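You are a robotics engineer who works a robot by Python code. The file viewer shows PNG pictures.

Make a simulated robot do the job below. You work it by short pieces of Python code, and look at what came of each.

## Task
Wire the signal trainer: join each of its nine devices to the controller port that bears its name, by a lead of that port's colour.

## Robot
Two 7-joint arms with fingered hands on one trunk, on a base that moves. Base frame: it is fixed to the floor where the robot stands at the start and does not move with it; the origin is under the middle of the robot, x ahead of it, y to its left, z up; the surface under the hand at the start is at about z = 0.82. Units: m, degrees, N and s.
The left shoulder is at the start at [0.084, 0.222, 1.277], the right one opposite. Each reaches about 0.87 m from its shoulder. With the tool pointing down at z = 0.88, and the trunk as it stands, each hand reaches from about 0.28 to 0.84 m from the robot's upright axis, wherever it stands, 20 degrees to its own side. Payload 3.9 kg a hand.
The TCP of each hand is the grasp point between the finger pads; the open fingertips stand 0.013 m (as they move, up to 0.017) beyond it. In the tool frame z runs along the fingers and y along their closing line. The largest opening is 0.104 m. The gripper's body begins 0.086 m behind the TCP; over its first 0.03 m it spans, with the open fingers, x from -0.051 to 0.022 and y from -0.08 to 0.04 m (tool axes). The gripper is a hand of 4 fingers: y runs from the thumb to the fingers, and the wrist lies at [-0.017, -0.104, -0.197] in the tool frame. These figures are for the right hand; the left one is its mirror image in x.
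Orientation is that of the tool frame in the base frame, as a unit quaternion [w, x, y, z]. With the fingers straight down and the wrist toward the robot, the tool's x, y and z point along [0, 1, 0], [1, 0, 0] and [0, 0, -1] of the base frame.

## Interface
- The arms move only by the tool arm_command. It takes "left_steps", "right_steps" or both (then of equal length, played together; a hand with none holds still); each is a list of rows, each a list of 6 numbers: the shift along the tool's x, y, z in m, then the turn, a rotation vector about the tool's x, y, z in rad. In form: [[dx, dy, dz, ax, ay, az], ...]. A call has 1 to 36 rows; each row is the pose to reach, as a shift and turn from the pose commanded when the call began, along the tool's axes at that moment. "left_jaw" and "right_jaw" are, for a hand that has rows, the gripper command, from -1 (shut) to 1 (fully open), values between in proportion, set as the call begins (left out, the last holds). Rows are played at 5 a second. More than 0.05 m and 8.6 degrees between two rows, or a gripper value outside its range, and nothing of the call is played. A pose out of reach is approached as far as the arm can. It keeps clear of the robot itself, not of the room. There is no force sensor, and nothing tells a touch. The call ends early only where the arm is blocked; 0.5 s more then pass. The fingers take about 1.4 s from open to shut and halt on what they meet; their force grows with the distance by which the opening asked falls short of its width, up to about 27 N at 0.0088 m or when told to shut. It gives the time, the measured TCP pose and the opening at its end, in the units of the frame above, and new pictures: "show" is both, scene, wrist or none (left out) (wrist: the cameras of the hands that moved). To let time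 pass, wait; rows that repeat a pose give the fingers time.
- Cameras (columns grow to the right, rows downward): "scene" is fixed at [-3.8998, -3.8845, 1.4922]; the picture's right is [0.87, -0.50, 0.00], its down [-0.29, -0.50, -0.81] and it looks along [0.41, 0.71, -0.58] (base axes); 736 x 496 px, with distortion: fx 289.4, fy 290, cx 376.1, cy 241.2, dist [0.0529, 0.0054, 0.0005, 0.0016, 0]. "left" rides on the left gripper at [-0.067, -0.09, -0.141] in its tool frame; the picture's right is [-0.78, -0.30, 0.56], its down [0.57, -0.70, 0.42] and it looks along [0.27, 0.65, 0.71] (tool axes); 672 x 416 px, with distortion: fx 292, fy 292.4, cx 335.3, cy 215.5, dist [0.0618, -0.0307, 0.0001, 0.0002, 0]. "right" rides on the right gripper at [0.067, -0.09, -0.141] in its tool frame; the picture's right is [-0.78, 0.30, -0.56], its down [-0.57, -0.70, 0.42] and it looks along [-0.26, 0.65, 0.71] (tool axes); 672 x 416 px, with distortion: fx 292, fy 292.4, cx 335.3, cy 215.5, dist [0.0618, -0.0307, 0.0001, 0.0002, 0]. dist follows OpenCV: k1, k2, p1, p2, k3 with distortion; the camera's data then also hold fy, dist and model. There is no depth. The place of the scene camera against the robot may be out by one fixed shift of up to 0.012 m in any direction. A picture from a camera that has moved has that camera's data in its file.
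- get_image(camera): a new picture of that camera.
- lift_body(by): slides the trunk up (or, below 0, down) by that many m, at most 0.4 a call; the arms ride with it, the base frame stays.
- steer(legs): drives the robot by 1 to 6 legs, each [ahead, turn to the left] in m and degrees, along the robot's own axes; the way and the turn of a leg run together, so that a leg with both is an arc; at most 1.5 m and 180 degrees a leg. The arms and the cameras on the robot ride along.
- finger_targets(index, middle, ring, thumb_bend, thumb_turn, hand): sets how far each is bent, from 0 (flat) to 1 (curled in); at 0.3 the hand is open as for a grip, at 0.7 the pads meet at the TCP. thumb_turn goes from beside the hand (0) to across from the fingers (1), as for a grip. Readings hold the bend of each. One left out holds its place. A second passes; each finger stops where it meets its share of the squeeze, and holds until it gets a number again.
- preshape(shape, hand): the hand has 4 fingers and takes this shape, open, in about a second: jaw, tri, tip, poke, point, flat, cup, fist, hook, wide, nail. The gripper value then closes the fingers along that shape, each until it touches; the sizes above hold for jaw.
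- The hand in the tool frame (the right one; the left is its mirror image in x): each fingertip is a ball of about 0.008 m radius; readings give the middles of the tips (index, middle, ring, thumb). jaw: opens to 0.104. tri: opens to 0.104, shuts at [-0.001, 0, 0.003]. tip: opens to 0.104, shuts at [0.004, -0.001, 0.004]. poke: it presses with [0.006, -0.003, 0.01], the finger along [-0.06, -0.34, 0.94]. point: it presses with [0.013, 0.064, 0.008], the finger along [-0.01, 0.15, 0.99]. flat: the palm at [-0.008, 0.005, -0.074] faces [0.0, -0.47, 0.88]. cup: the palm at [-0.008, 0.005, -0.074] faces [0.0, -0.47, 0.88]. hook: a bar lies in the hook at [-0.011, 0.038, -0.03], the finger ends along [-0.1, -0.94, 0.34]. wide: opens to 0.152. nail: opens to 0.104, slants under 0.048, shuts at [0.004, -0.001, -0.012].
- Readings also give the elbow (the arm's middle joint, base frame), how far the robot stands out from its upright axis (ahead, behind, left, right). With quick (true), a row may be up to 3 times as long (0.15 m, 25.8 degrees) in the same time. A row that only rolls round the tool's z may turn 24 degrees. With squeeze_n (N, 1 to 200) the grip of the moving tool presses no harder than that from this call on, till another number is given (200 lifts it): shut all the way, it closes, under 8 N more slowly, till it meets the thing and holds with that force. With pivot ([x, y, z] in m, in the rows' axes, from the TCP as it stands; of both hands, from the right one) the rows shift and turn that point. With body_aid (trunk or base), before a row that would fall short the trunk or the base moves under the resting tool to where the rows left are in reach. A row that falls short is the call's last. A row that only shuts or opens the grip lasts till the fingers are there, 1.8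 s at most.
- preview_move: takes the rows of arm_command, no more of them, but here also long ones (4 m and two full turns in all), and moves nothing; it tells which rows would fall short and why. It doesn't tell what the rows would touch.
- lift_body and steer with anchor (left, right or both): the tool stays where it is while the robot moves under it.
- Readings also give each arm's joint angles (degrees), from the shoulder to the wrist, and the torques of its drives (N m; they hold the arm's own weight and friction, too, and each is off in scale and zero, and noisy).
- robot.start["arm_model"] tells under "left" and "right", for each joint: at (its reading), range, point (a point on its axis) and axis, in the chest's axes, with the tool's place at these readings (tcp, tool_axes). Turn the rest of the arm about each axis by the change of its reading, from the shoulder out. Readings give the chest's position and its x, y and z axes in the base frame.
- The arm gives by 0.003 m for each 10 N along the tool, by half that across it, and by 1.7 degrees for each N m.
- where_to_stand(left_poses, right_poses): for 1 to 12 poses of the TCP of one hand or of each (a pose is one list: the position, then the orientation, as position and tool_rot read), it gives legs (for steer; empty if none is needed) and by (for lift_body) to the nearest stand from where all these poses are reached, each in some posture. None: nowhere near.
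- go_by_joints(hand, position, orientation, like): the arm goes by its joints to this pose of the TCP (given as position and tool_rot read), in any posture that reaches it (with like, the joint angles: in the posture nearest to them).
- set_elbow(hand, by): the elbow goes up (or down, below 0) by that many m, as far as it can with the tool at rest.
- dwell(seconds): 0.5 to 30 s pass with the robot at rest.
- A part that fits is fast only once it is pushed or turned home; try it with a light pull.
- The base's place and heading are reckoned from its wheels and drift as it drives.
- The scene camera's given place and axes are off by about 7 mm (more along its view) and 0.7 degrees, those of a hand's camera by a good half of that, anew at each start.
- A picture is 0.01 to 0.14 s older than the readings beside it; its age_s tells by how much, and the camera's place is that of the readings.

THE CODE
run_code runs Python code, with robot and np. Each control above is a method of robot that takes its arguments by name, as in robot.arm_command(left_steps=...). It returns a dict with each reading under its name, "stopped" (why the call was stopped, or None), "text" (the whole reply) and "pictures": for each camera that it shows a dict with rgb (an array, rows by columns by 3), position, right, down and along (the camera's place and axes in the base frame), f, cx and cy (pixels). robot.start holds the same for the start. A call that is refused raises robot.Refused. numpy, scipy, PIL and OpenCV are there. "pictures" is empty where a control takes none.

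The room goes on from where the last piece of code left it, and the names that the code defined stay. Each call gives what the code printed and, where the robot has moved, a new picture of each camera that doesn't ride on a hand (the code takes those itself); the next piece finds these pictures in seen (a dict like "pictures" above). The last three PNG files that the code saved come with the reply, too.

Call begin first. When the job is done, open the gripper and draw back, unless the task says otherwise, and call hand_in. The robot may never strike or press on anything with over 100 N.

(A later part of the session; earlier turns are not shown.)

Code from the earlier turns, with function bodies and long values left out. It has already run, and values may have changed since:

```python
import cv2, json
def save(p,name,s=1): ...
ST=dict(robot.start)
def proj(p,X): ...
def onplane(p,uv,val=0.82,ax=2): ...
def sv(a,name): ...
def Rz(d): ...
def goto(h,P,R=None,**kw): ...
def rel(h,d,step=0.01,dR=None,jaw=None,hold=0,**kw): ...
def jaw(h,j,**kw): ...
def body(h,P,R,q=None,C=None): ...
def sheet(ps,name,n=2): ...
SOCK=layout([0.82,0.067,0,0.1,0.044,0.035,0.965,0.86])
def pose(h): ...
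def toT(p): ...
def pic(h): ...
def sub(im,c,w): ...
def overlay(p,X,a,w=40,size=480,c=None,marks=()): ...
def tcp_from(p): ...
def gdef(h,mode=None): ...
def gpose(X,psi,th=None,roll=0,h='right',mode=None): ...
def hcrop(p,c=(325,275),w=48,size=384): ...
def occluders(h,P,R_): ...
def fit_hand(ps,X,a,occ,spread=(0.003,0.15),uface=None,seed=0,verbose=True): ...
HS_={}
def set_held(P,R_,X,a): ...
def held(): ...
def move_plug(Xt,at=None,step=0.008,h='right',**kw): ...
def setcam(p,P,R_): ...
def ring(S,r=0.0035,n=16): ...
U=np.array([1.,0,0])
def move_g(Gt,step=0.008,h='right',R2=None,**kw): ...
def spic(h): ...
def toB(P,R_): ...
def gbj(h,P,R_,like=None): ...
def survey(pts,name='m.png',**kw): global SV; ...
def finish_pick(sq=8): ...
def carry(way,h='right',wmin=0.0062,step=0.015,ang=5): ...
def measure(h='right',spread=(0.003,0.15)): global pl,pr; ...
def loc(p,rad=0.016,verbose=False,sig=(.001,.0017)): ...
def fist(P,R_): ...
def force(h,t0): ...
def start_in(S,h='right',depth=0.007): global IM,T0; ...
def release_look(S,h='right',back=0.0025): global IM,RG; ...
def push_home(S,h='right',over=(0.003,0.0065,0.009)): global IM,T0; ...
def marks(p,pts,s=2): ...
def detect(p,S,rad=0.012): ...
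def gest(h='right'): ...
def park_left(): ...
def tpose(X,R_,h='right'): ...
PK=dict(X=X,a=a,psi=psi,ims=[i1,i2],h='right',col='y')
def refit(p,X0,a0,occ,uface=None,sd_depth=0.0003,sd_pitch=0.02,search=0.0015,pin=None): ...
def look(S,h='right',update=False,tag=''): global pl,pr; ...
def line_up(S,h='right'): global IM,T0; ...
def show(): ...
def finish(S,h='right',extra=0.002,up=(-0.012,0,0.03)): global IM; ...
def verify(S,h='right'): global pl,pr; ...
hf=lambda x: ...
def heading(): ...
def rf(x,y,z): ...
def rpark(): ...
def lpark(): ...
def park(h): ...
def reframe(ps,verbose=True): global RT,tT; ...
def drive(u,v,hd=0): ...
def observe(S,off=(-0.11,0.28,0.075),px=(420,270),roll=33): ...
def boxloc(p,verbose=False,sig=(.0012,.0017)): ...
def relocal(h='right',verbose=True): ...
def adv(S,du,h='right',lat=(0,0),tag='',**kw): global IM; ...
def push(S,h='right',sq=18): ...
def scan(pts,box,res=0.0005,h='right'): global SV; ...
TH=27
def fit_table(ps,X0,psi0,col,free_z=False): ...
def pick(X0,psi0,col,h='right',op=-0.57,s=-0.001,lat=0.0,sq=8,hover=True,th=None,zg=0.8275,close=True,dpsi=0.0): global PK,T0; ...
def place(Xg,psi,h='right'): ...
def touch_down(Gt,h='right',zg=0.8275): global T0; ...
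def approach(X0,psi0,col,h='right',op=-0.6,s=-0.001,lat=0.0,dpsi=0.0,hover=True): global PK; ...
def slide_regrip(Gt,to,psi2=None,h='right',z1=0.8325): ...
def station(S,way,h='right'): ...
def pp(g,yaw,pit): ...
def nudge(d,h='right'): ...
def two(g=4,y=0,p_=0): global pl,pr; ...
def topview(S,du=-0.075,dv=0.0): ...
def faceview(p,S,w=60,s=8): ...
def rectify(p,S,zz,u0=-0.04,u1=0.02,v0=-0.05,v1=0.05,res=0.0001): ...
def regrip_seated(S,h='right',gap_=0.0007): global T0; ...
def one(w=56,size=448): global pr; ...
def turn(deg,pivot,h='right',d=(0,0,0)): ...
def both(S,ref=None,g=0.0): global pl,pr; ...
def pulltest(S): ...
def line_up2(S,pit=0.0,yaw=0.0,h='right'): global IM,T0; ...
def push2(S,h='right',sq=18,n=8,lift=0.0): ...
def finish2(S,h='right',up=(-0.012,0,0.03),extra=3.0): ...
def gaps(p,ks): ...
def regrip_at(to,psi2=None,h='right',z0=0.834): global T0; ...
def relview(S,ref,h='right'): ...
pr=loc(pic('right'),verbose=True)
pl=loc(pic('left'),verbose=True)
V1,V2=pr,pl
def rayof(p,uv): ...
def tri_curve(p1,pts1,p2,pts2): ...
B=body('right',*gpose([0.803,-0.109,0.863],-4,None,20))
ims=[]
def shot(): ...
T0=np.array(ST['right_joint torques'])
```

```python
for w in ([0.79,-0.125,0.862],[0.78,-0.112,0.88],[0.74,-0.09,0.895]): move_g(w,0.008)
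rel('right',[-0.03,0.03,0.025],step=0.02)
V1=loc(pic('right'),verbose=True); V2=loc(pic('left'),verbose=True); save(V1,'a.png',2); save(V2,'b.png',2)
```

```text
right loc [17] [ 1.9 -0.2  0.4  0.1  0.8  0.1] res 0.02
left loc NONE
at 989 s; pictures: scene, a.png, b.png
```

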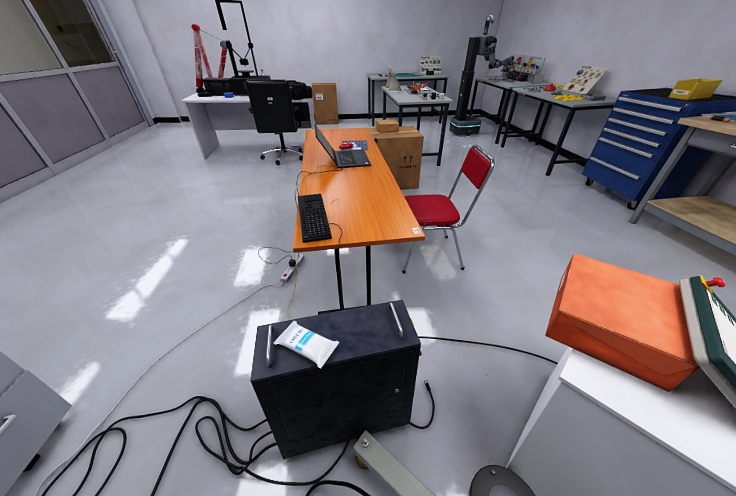

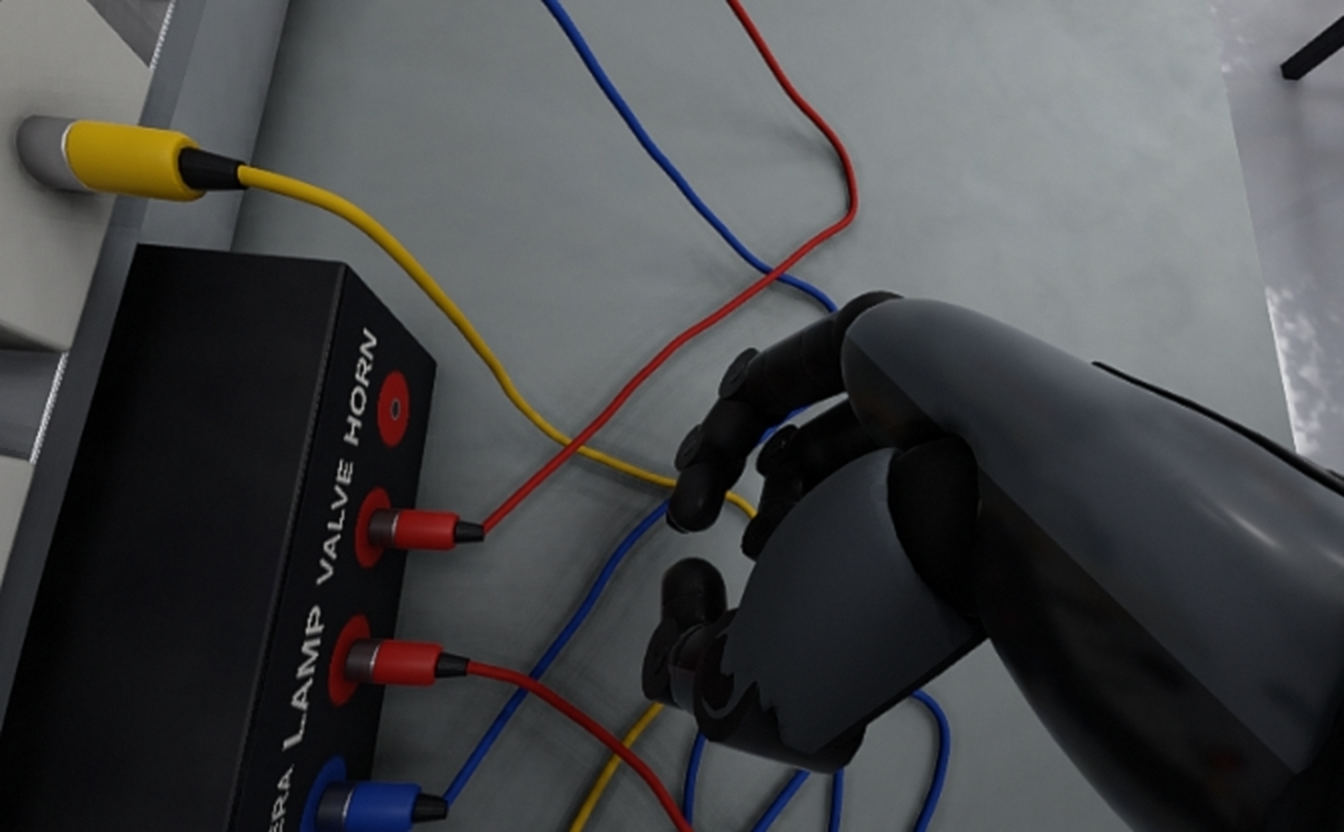

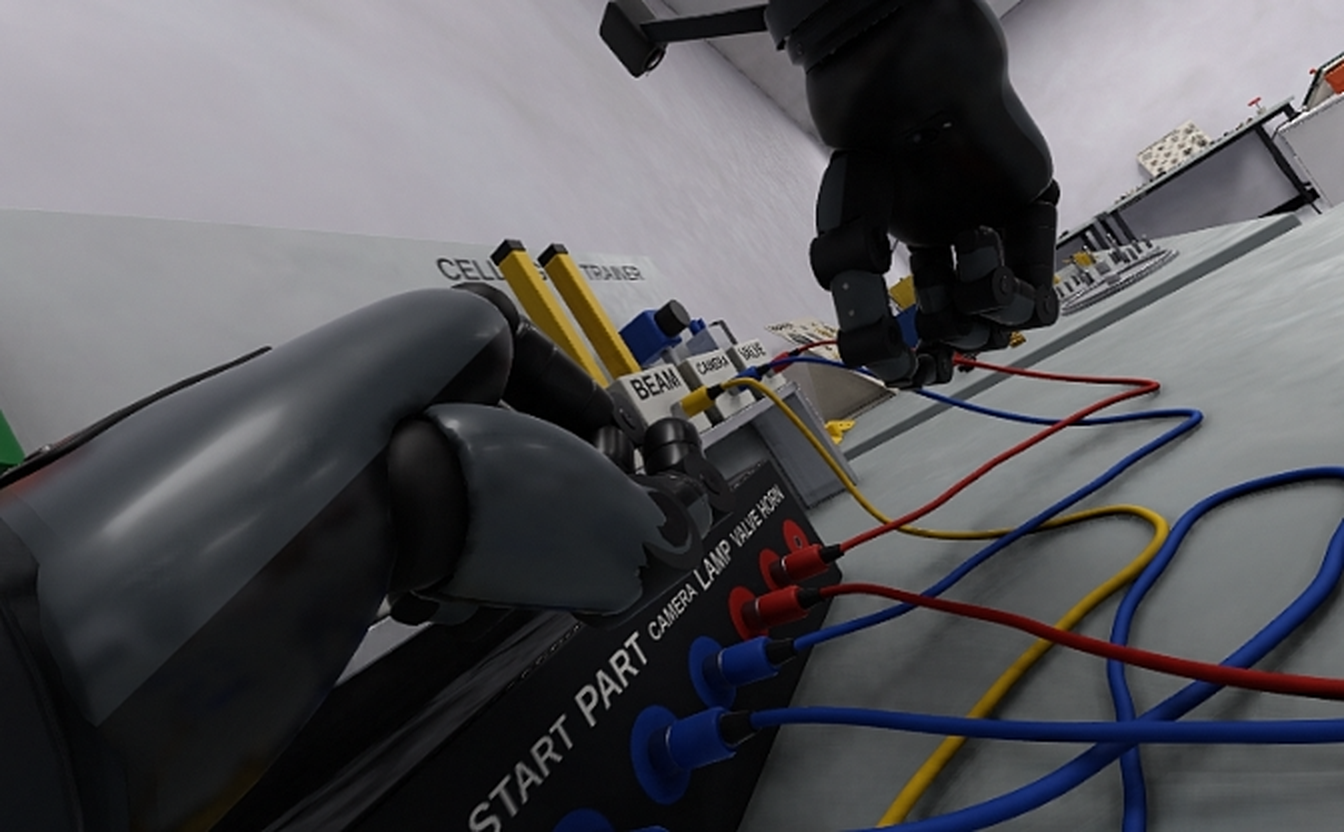

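```python
park('left')
goto('right',*gpose([0.66,0.0,0.97],60,15,5),step=0.04,ang=8)
scan([([0.62,0.05,0.96],120),([0.58,0.12,0.93],140),([0.56,-0.05,0.93],150)],(0.40,0.85,-0.2,0.6))
```

```text
at 1000 s; pictures: scene, m.png
```

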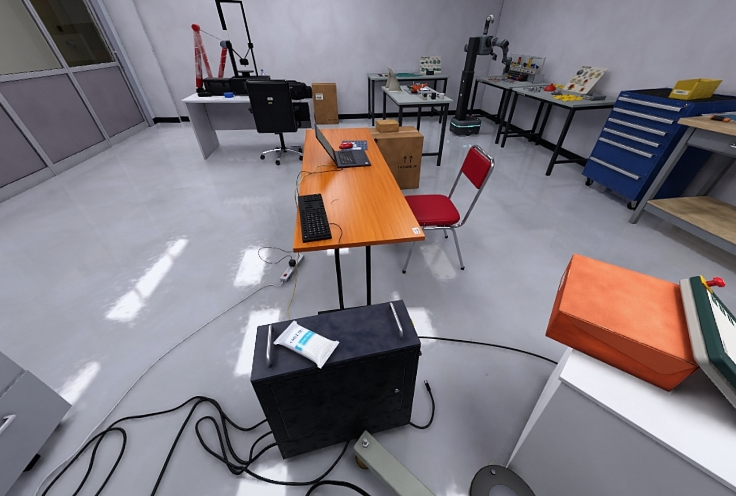

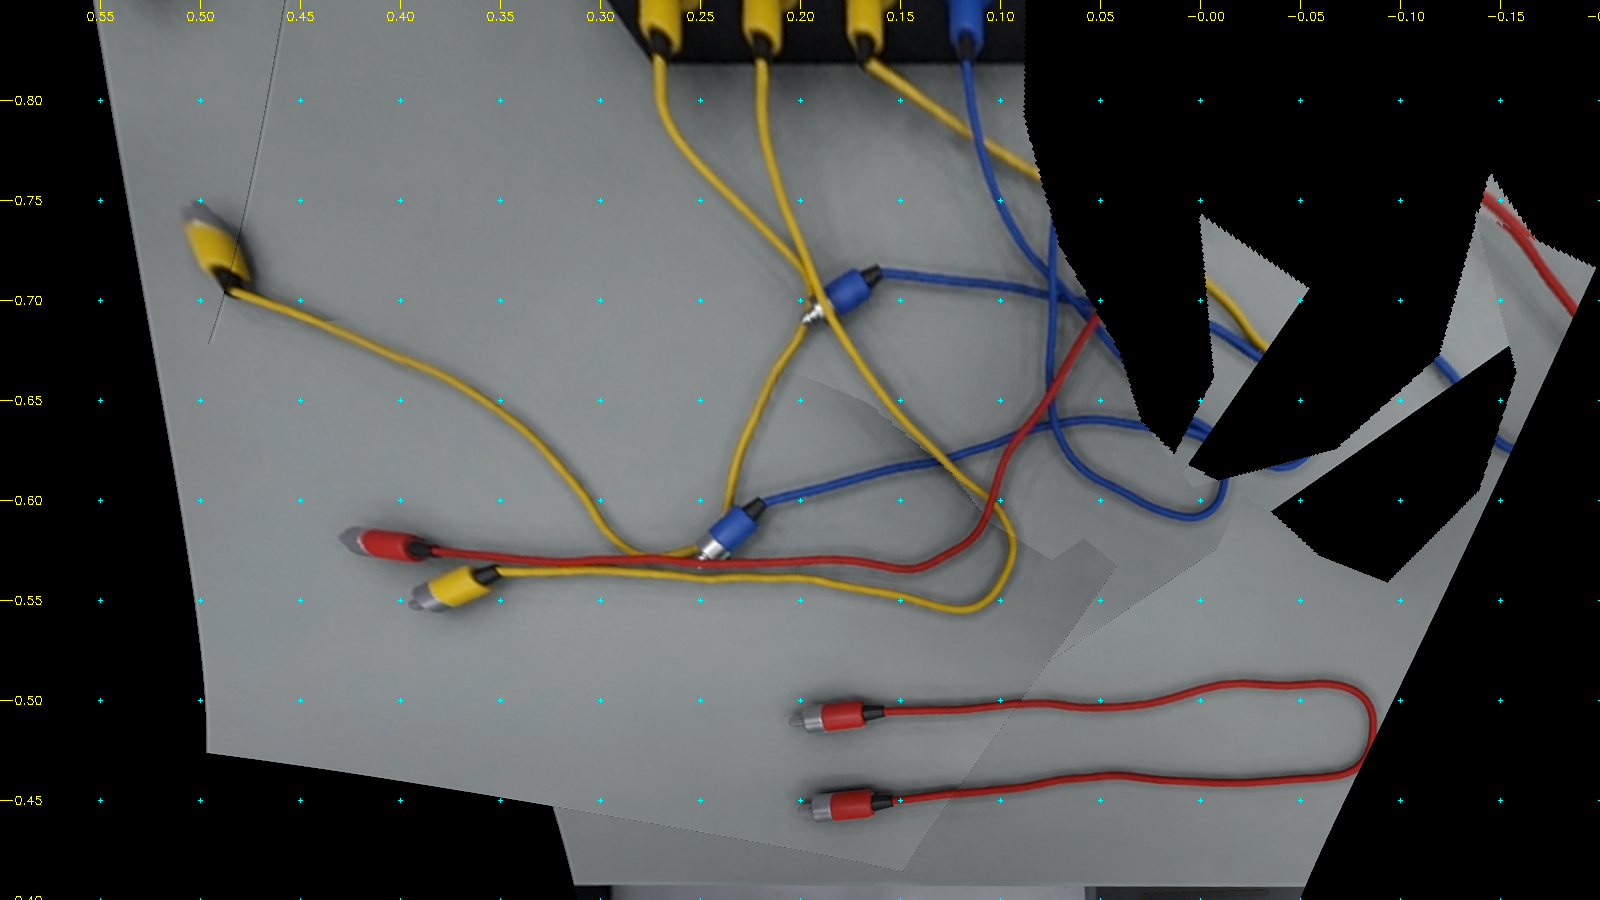

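```python
Gt=approach((0.492,0.18),97,'r',op=-0.58)
T0=np.array(ST['right_joint torques'])
move_g([Gt[0],Gt[1],0.8335],0.005); print('read %.4f'%(pose('right')[0]+pose('right')[1]@gdef('right')[0])[2],force('right',T0).round(1))
PK['ims'].append(hcrop(pic('right'),(335,272),45,360))
jaw('right',-1,squeeze_n=6); print(ST['right_width']); move_g([Gt[0],Gt[1],0.840],0.004); PK['ims'].append(hcrop(pic('right'),(335,272),45,360)); print(ST['right_width'])
sheet(PK['ims'],'a.png',4)
```

```text
plug at [0.4922 0.1762 0.8268] psi 96.7
read 0.8344 [-1.2 -0.4 -3.5]
0.0075
0.0073
at 1008 s; pictures: scene, a.png
```

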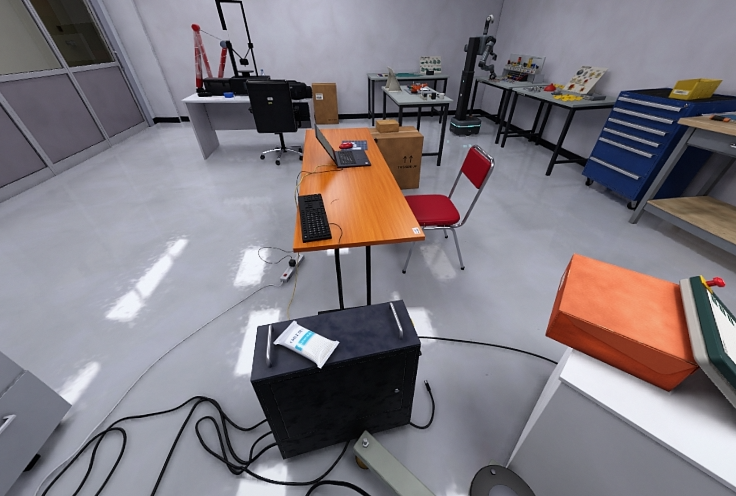

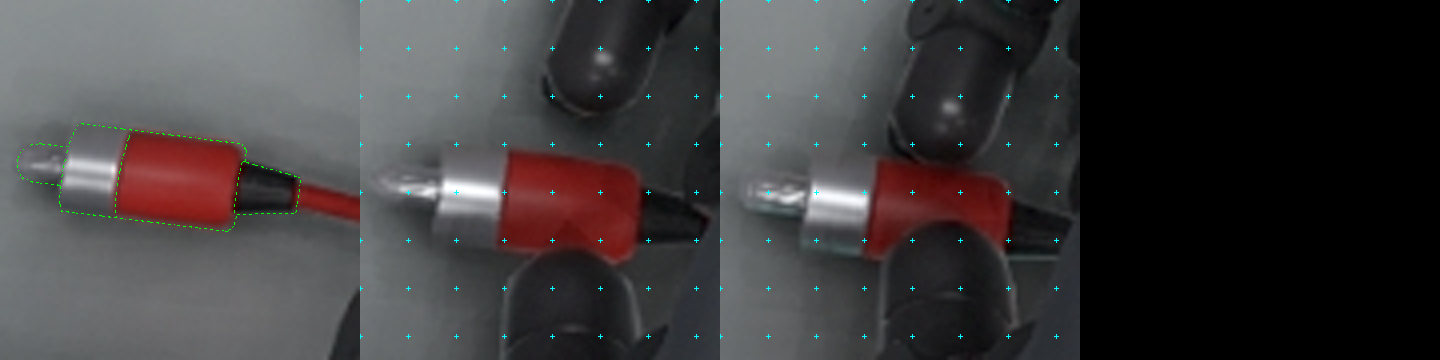

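```python
regrip_at((0.508,0.185),95,z0=0.8345)
```

```text
read 0.8288 [ 0.7  0.1 -3.3]
width 0.0122 0.0082 [0.0084, 0.0097, -0.0119] [0.0003, -0.0148, -0.0135]
at 1013 s; pictures: scene, a.png
```

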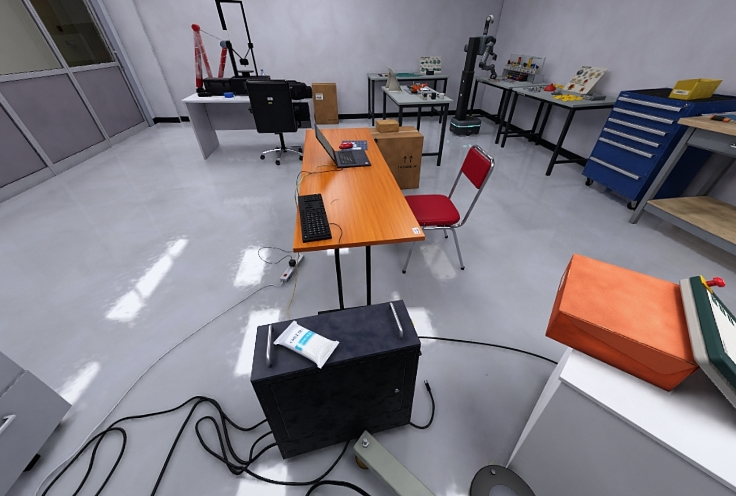

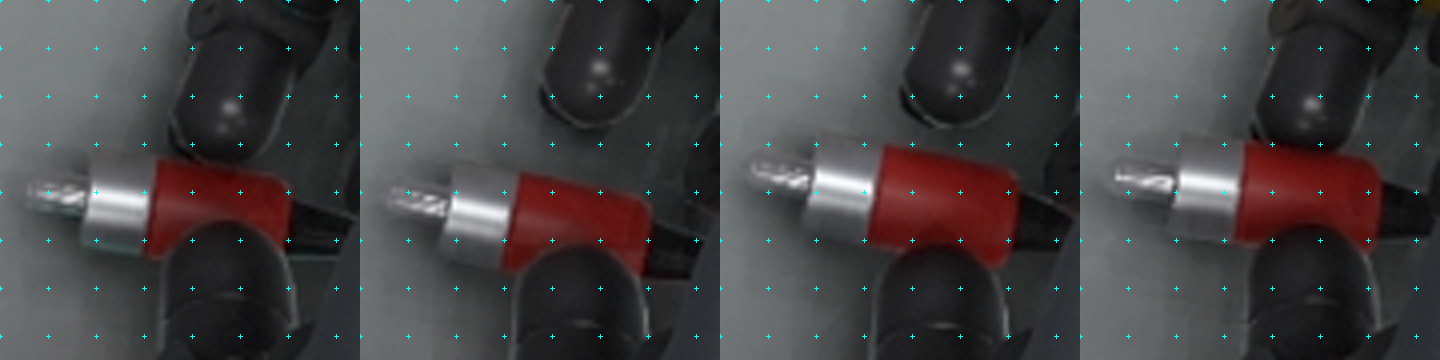

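```python
def refcam(p,refs):
    ds=[]
    for k in refs:
        X,a,q=refit(p,SOCK[k]-U*0.019,U,None,SOCK[k][0],search=0.002); d=X+a*0.008-(SOCK[k]-U*0.011); print('  ref',k,(d*1000).round(1),'q %.2f'%q)
        if q>0.7 and np.linalg.norm(d)<0.004: ds.append(d)
    p=dict(p)
    if ds: p['position']=p['position']-np.mean(ds,0)
    return p
def measure2(refs,h='right',spread=(0.002,0.1)):
    global pr,pl
    pr=loc(pic(h),verbose=True); pl=loc(pic('left'),verbose=True)
    if not pl['n']: pl=refcam(pl,refs)
    P,R_=tcp_from(pr); g,yw=gdef(h); Rg_=R_@Rz(-yw)
    a=Rg_@np.array([np.cos(np.radians(TH)),0,np.sin(np.radians(TH))]); dn=Rg_@np.array([-np.sin(np.radians(TH)),0,np.cos(np.radians(TH))])
    X0=P+R_@g+dn*0.0035; occ=occluders(h,P,R_)
    X,a2=fit_hand([pr,pl],X0,a,occ,spread); print('  in grip (along,side,down) mm',np.array([a,np.cross(dn,a),dn])@(X-P-R_@g)*1000,'angles',np.degrees([a2@np.cross(dn,a),a2@dn]))
    set_held(P,R_,X,a2); sv(np.vstack([np.hstack([overlay(pr,X,a2,56,672),overlay(pl,X,a2,42,672)])[130:550],np.hstack([pr['rgb'],pl['rgb']])]),'a.png'); return X,a2
S=SOCK[17]; v=S[1]
if carry([([0.54,0.16,0.89],90,0),([0.62,0.05,0.95],60,8),([0.68,-0.06,0.94],20,18),([0.735,-0.09,0.905],0,20),([0.74,-0.09,0.888],-3,20)],wmin=0.0052):
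    observe(S); measure2([15,16])
```

```text
[0.54, 0.16, 0.89] 0.0083 [-24  17 -46 119 -22 -55  73]
[0.62, 0.05, 0.95] 0.0083 [-16  13 -31 125 -15 -79  86]
[0.68, -0.06, 0.94] 0.0083 [ -4  13 -17 114  -8 -92 115]
[0.735, -0.09, 0.905] 0.0083 [  6  11 -14  96  -8 -91 132]
[0.74, -0.09, 0.888] 0.0083 [  8  13 -17  92  -5 -90 139]
obs [0.7744 0.0258 0.9155] zmin 0.897 umax 0.820 gap 0.064
left [  58.    4. -112.   31.   53.   55.   34.]
right loc [17] [ 0.6 -0.8  0.3  0.4  0.3  0.1] res 0.01
left loc NONE
  ref 15 [-0.2  0.9 -2.5] q 0.91
  ref 16 [-0.6  0.3 -1.9] q 0.98
 plug [ 0.7416 -0.0885  0.8869] yaw -2.7 pitch 1.9 tip [ 0.766  -0.0896  0.8877] [(185, 213), (93, 109)] rms 0.57 sd [0.0541 0.0472 0.0842 0.1704 0.396 ]
  in grip (along,side,down) mm [ 0.0117 -1.6574  2.1417] angles [-0.9449 -1.6742]
at 1026 s; pictures: scene, c.png, a.png
```

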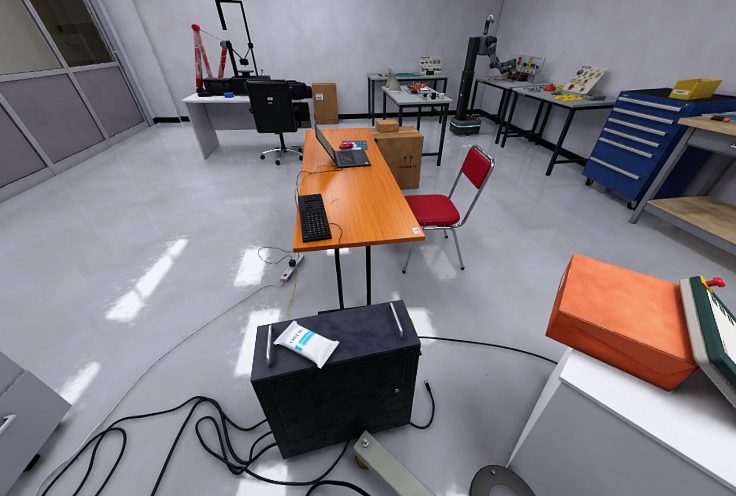

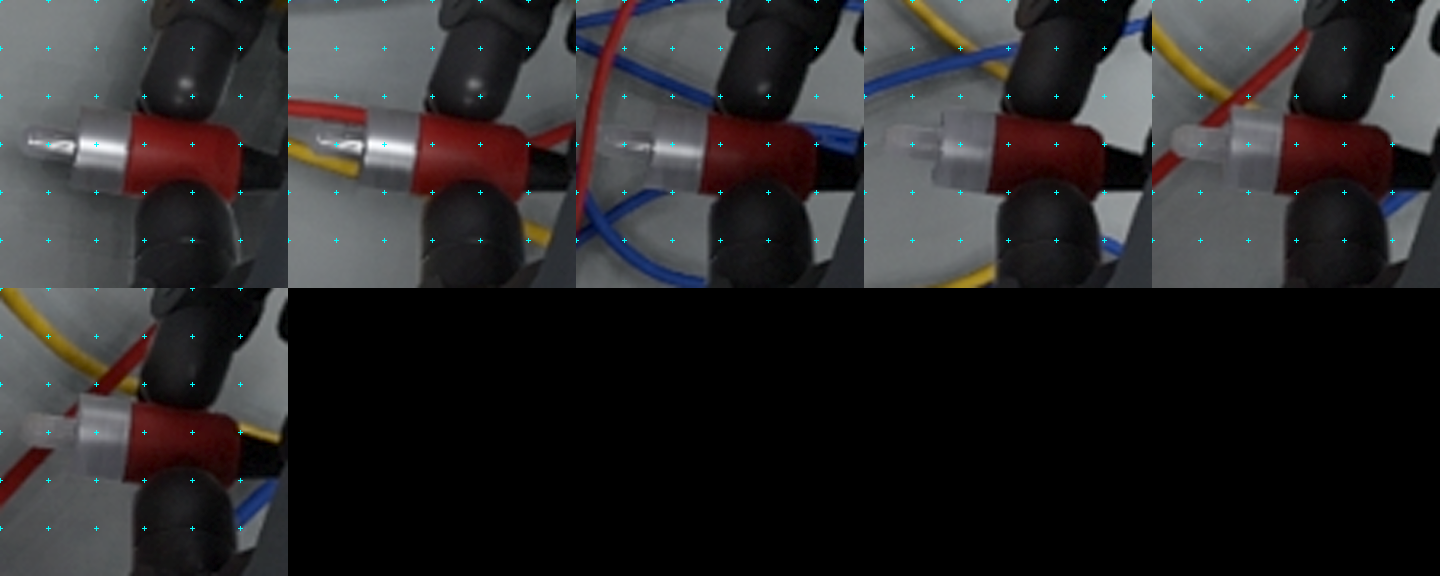

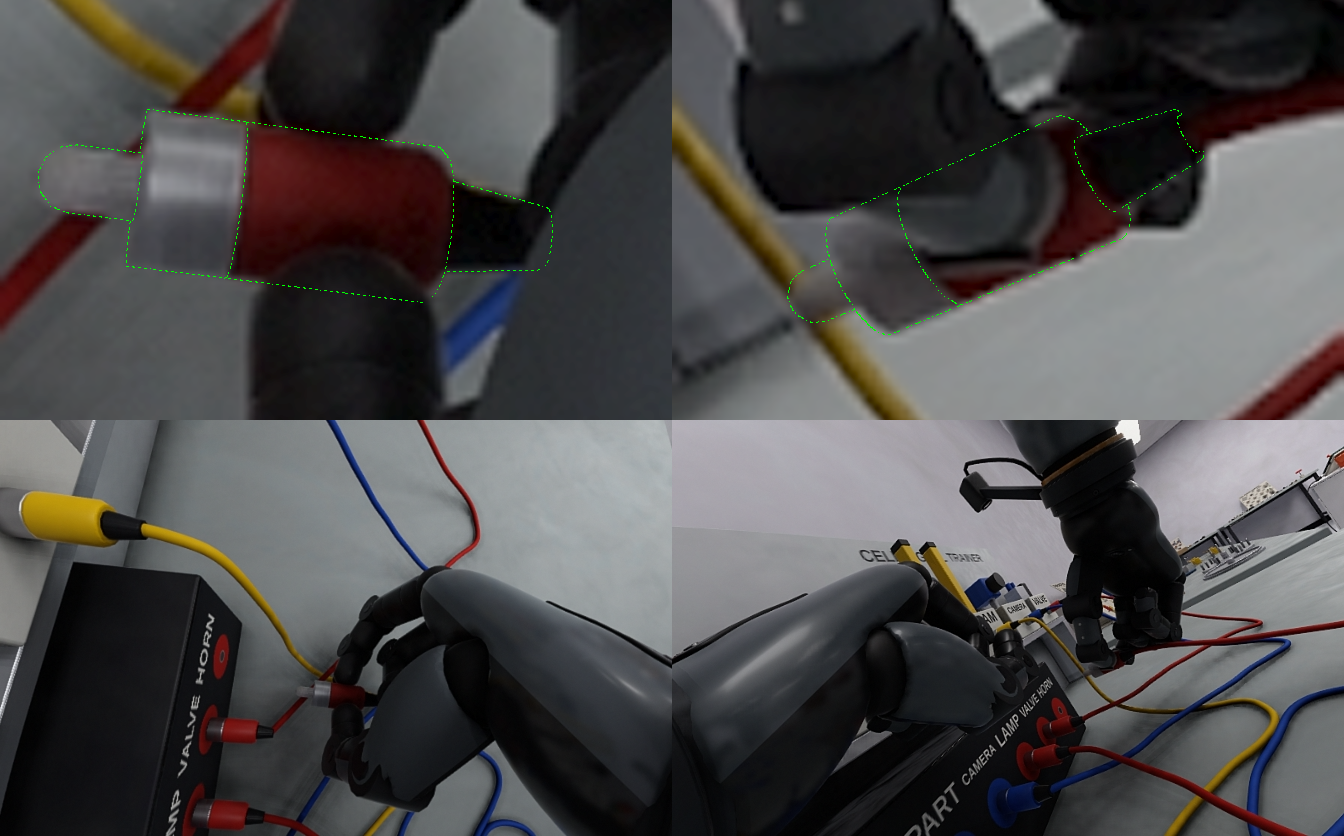

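```python
X,a=held(); set_held(HS_['P'],HS_['R'],X-[0,0,0.0005],a)
at=pp(0,-1.5,1.0)[1]; IM=[]; T0=np.array(ST['right_joint torques'])
move_plug([0.75,-0.089,0.886],at)
for w in ([0.781,-0.089,0.886],[0.785,-0.1083,0.876],[0.787,-0.1083,0.8596]):
    move_plug(w,step=0.005); X,a,im=look(S,update=True,tag=str(force('right',T0).round(1))); IM+=im
sheet(IM[0::2]+IM[1::2],'a.png',3); save(pr,'b.png',2); save(pl,'c.png',2)
```

```text
[ 1.1 -0.4  0.8] lm [] slip [ 0.   0.1 -0. ] yaw -1.5 pitch 1.0 tipc-sock [-14.1  20.2  26.8] gap 20.1 w 0.0083 q 0.77
[ 2.5 -1.1 -1.1] lm [] slip [ 0.  0. -0.] yaw -1.5 pitch 1.0 tipc-sock [-10.    0.4  16.7] gap 16.0 w 0.0083 q 0.81
[ 1.8 -0.7 -0.5] lm [] slip [-0.  0.  0.] yaw -1.4 pitch 1.0 tipc-sock [-8.7  0.9 -0.3] gap 14.7 w 0.0084 q 0.90
at 1032 s; pictures: scene, a.png, b.png, c.png
```

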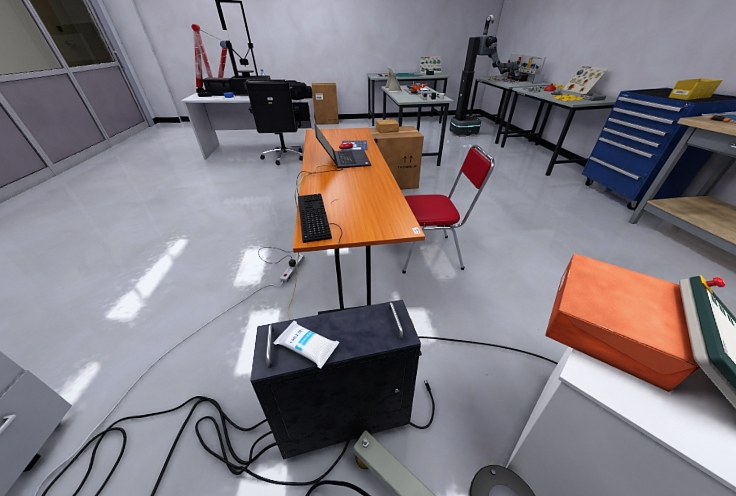

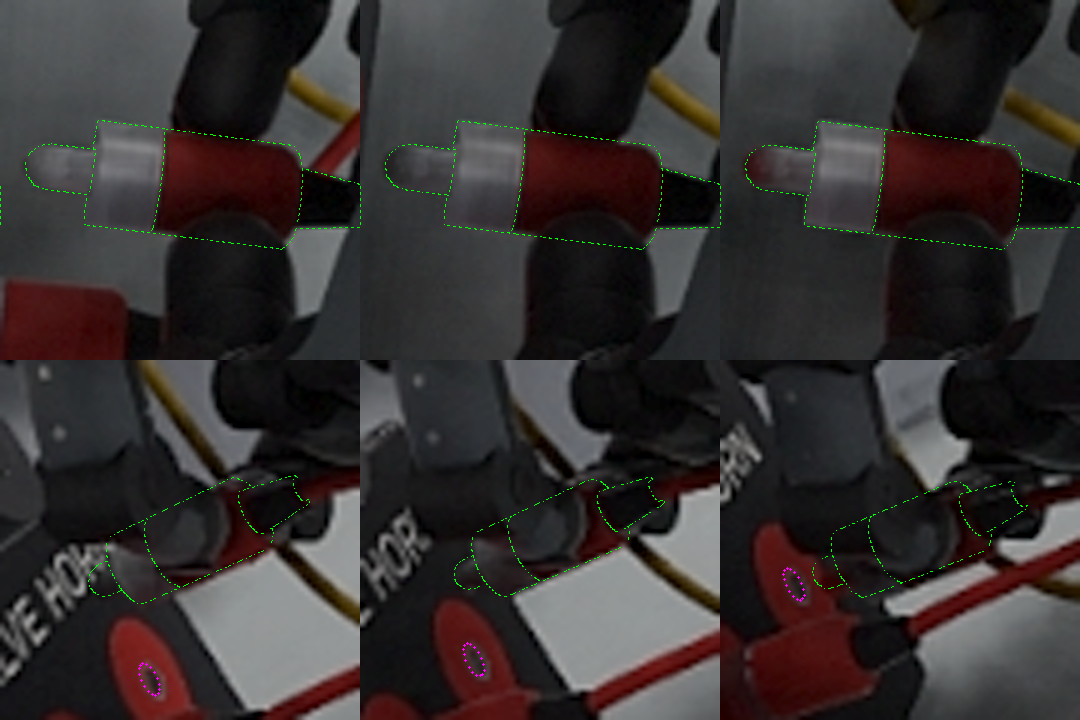

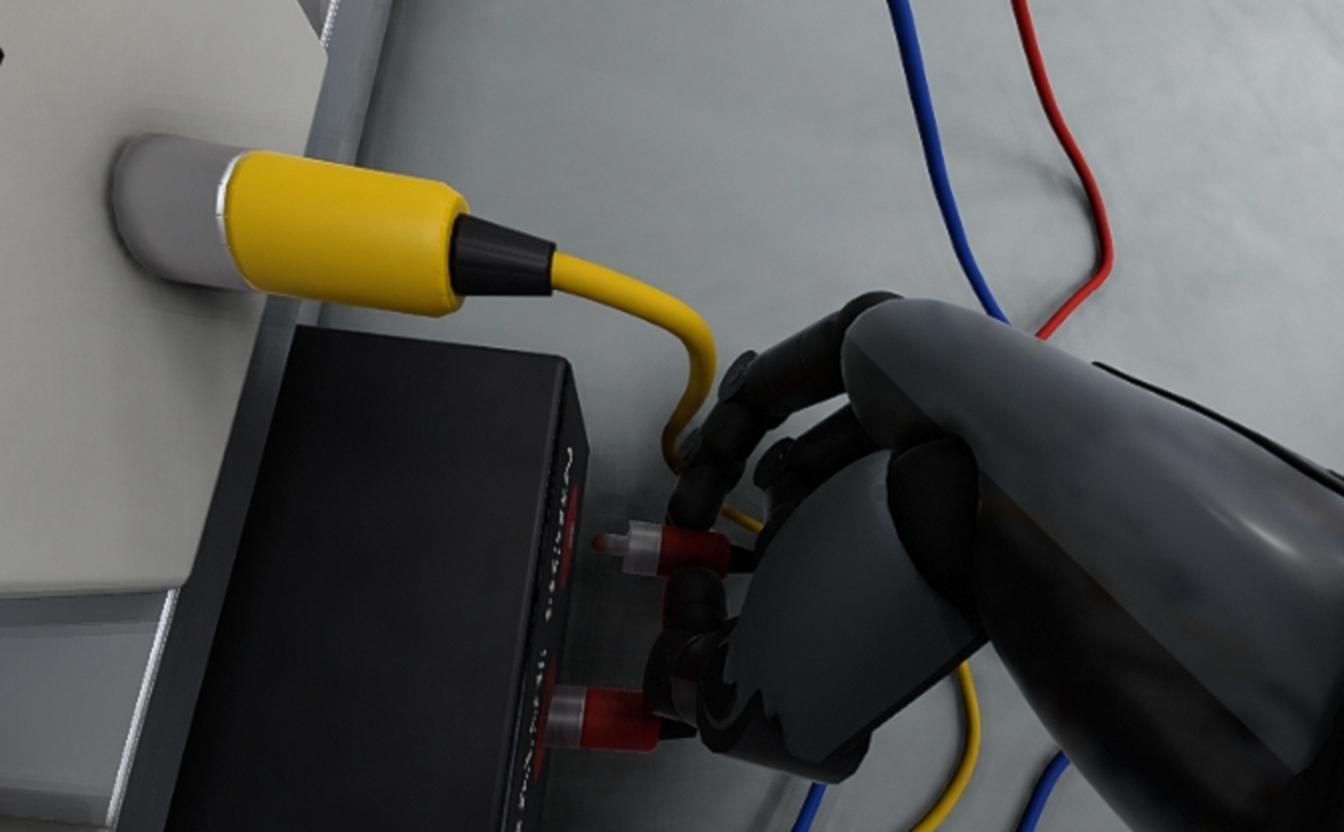

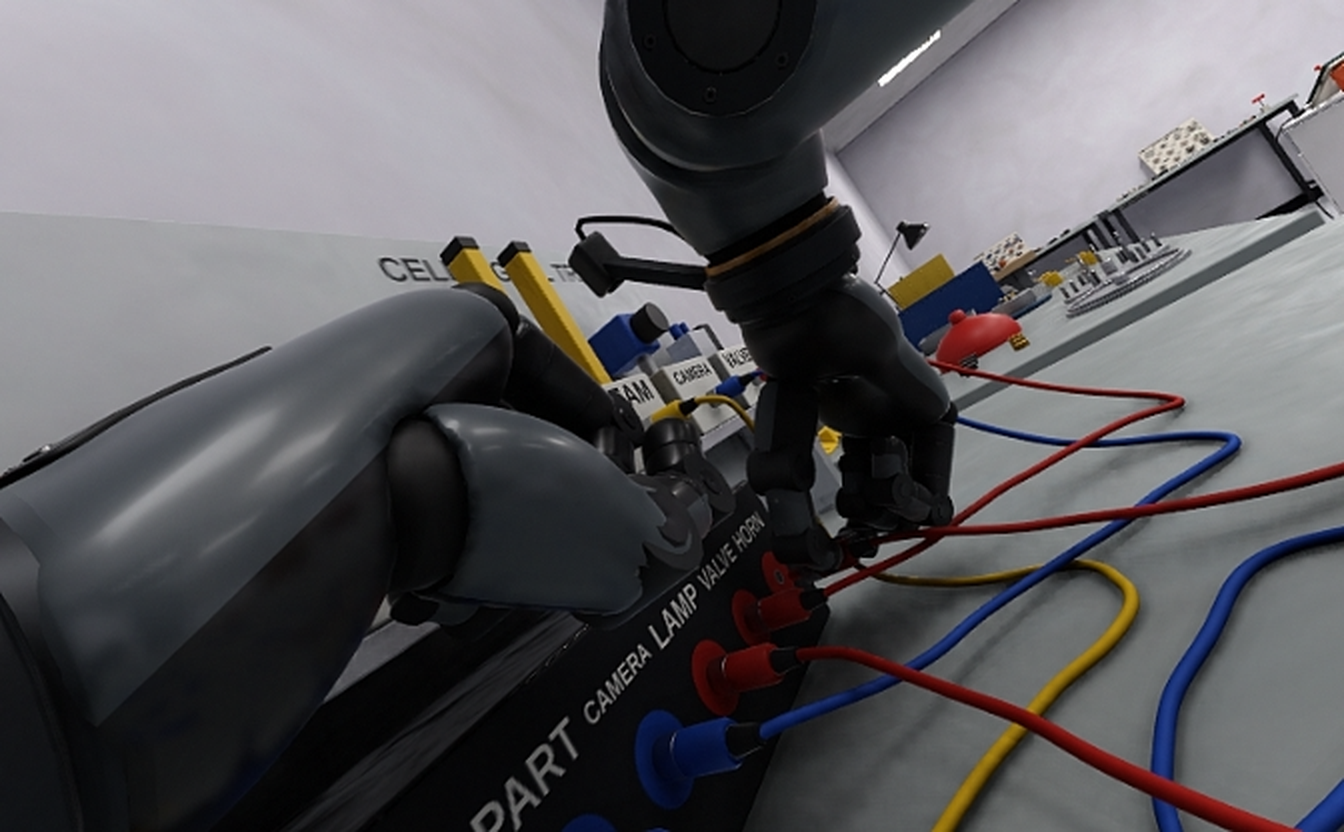

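```python
occ=occluders('right',HS_['P'],HS_['R'])
for k in (16,6):
    Xn,an,qn=refit(pr,SOCK[k]-U*0.019,U,occ,SOCK[k][0],search=0.0015); print(k,((Xn+an*0.0185-SOCK[k])*1000).round(1),qn)
X,a=held()
sheet([overlay(pr,X,a,56,672,np.round(proj(pr,S-U*0.015)).astype(int),np.vstack([ring(S,0.0142,40),ring(S)])),overlay(pl,X,a,42,672,np.round(proj(pl,S-U*0.015)).astype(int),np.vstack([ring(S,0.0142,40),ring(S)]))],'a.png')
```

```text
16 [0.  0.2 0. ] 0.8333333333333334
6 [ 0.  -0.3  0.4] 0.7757352941176471
at 1032 s; pictures: a.png
```

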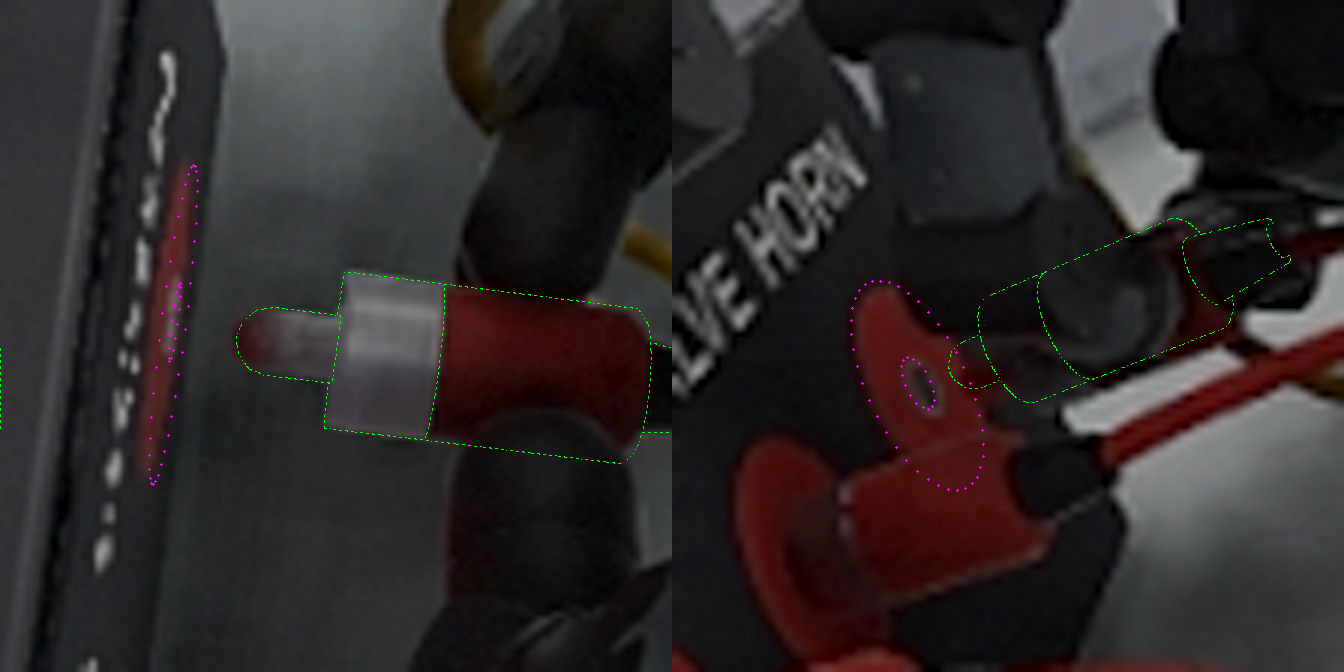

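```python
X,a=held(); Xl,al,ql=refit(pl,X,a,occ,None,search=0.0012); print(((Xl-X)*1000).round(1),'tip',((Xl+al*0.0245-X-a*0.0245)*1000).round(1),'pitch %.1f'%np.degrees(np.arcsin(al[2])),ql)
Xn,an,qn=refit(pl,SOCK[16]-U*0.019,U,None,SOCK[16][0],search=0.0015); print(((Xn+an*0.0185-SOCK[16])*1000).round(1),qn)
c=np.round(proj(pl,S-U*0.025)).astype(int)
im=cv2.resize(sub(pl['rgb'],c,30),None,fx=11,fy=11,interpolation=cv2.INTER_CUBIC); im=(255*np.clip(im/110.,0,1)**0.7).astype(np.uint8)
sheet([cv2.resize(im,(660,660)),overlay(pl,Xl,al,30,660,c,ring(S))],'a.png')
```

```text
[-1.1  0.1 -2.1] tip [-1.2 -0.2 -1.2] pitch 3.3 0.7865168539325843
[-0.9  0.3 -1.6] 0.954954954954955
at 1032 s; pictures: a.png
```

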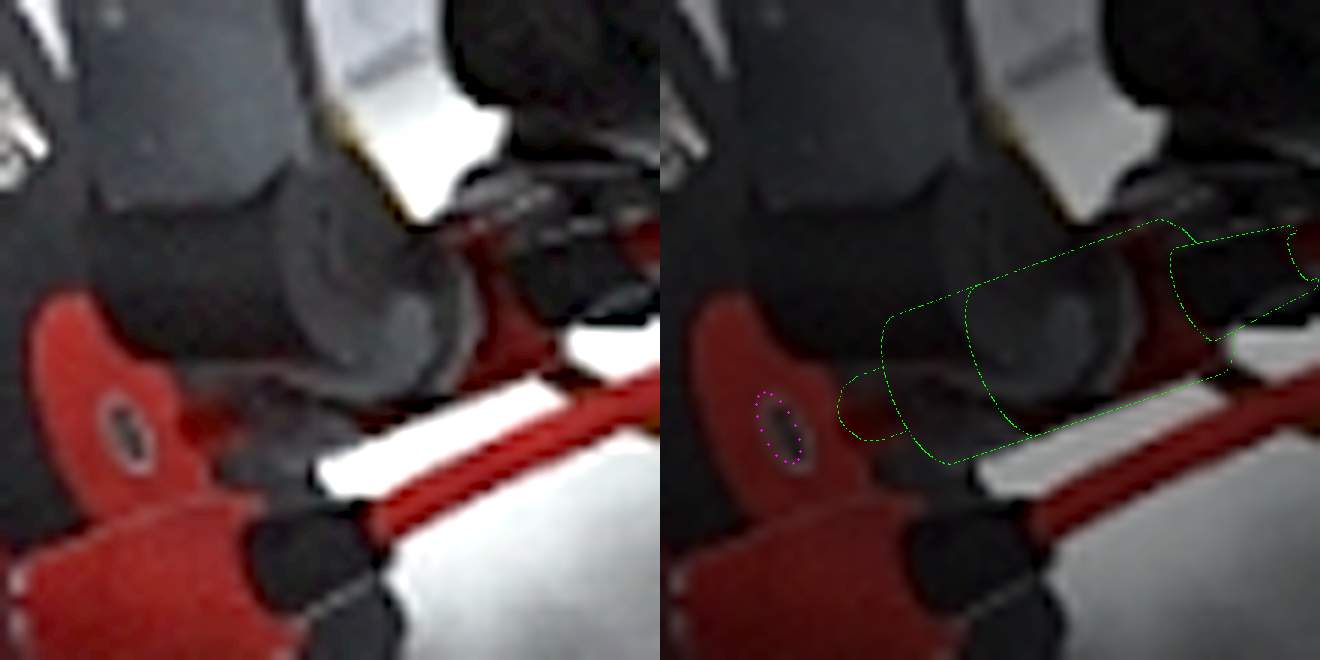

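```python
X,a=held(); a=pp(0,-1.4,3.0)[1]; set_held(HS_['P'],HS_['R'],X-[0,0,0.0013],a)
at=pp(0,-1.4,1.5)[1]
move_plug(S-at*0.0245-U*0.0075+[0,0.0002,0],at)
X,a,IM=look(S,update=True,tag='pre'); T0=np.array(ST['right_joint torques'])
ok=push2(S); print(ok)
sv((255*(relview(S,16)/255.)**0.7).astype(np.uint8),'b.png')
```

```text
pre lm [] slip [ 0.1 -0.  -0. ] yaw -1.4 pitch 1.5 tipc-sock [-7.2  0.4 -0.1] gap 13.2 w 0.0084 q 0.91
 cmd 3.0 F [ 2.6  0.  -0.4] lm [] slip [-0.5  0.   0.1] yaw -1.3 pitch 1.4 tipc-sock [-0.9  0.6  0.2] gap 6.9 w 0.0084 q 0.89
 cmd 6.0 F [4.  0.5 0.1] lm [] slip [-0.7 -0.1  0.1] yaw 1.8 pitch 1.2 tipc-sock [0.8 1.7 0.3] gap 5.2 w 0.0076 q 0.86
 cmd 8.4 F [5.2 2.1 1.1] lm [] slip [-0.8 -0.2  0.1] yaw 3.3 pitch 1.1 tipc-sock [1.3 1.9 0.3] gap 4.7 w 0.0043 q 0.86
      gap by reading 6.7
F [4.6 1.9 2.5] w 0.0044 None
 cmd 10.8 F [7.5 2.3 1.8] lm [] slip [-0.4 -0.1  0.1] yaw 1.9 pitch 1.1 tipc-sock [2.6 2.4 0.8] gap 3.4 w 0.0044 q 0.89
      gap by reading 4.9
F [8.2 2.1 1.9] w 0.0044 None
 cmd 13.2 F [9.5 3.  2.7] lm [] slip [-0.5 -0.1  0.1] yaw 0.9 pitch 0.9 tipc-sock [3.5 2.1 0.6] gap 2.5 w 0.0044 q 0.88
      gap by reading 4.3
 cmd 15.6 F [8.7 2.7 1.9] lm [] slip [-0.5 -0.   0.1] yaw 1.7 pitch 0.9 tipc-sock [5.2 2.  0.2] gap 0.8 w 0.0044 q 0.83
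      gap by reading 1.2
True
   rel gap -1.0 yaw 1.6 q 0.67 0.45
at 1039 s; pictures: scene, a.png, b.png
```

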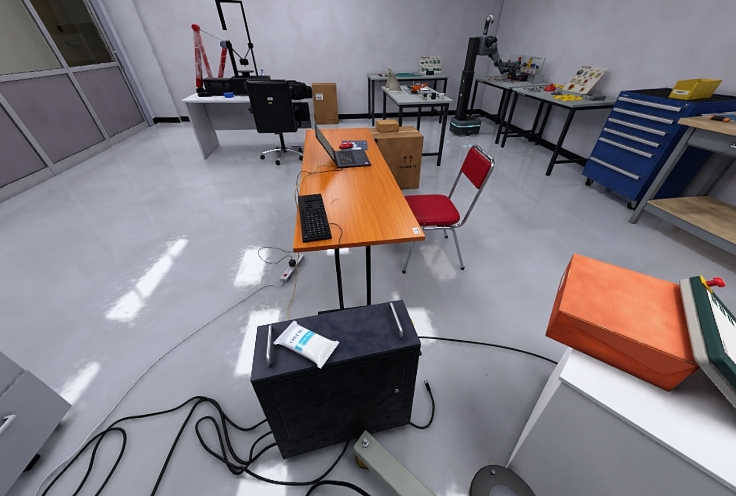

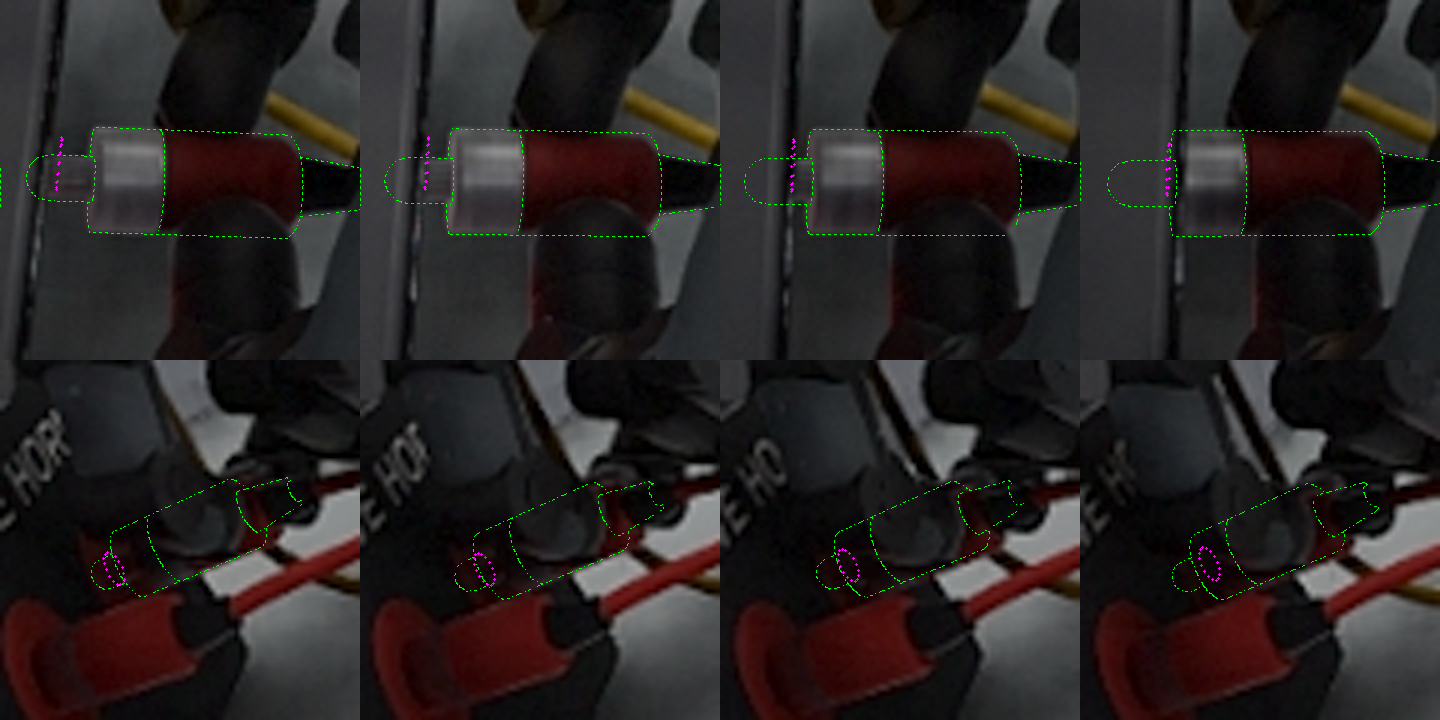

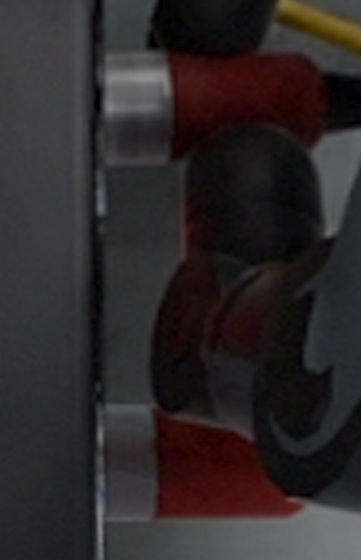

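```python
ims=[]
for k in range(3):
    nudge([2.0,0,0]); ims.append(relview(S,16))
    if force('right',T0)[0]>14: break
sv((255*(np.hstack(ims)/255.)**0.7).astype(np.uint8),'a.png')
```

```text
F [9.  3.7 1.8] w 0.0044
   rel gap -3.2 yaw 1.5 q 0.57 0.28
F [13.1  2.6  1.2] w 0.0044
   rel gap -3.4 yaw 1.4 q 0.55 0.29
F [15.3  3.   0.9] w 0.0046
   rel gap -3.0 yaw 1.3 q 0.52 0.14
at 1041 s; pictures: scene, a.png
```

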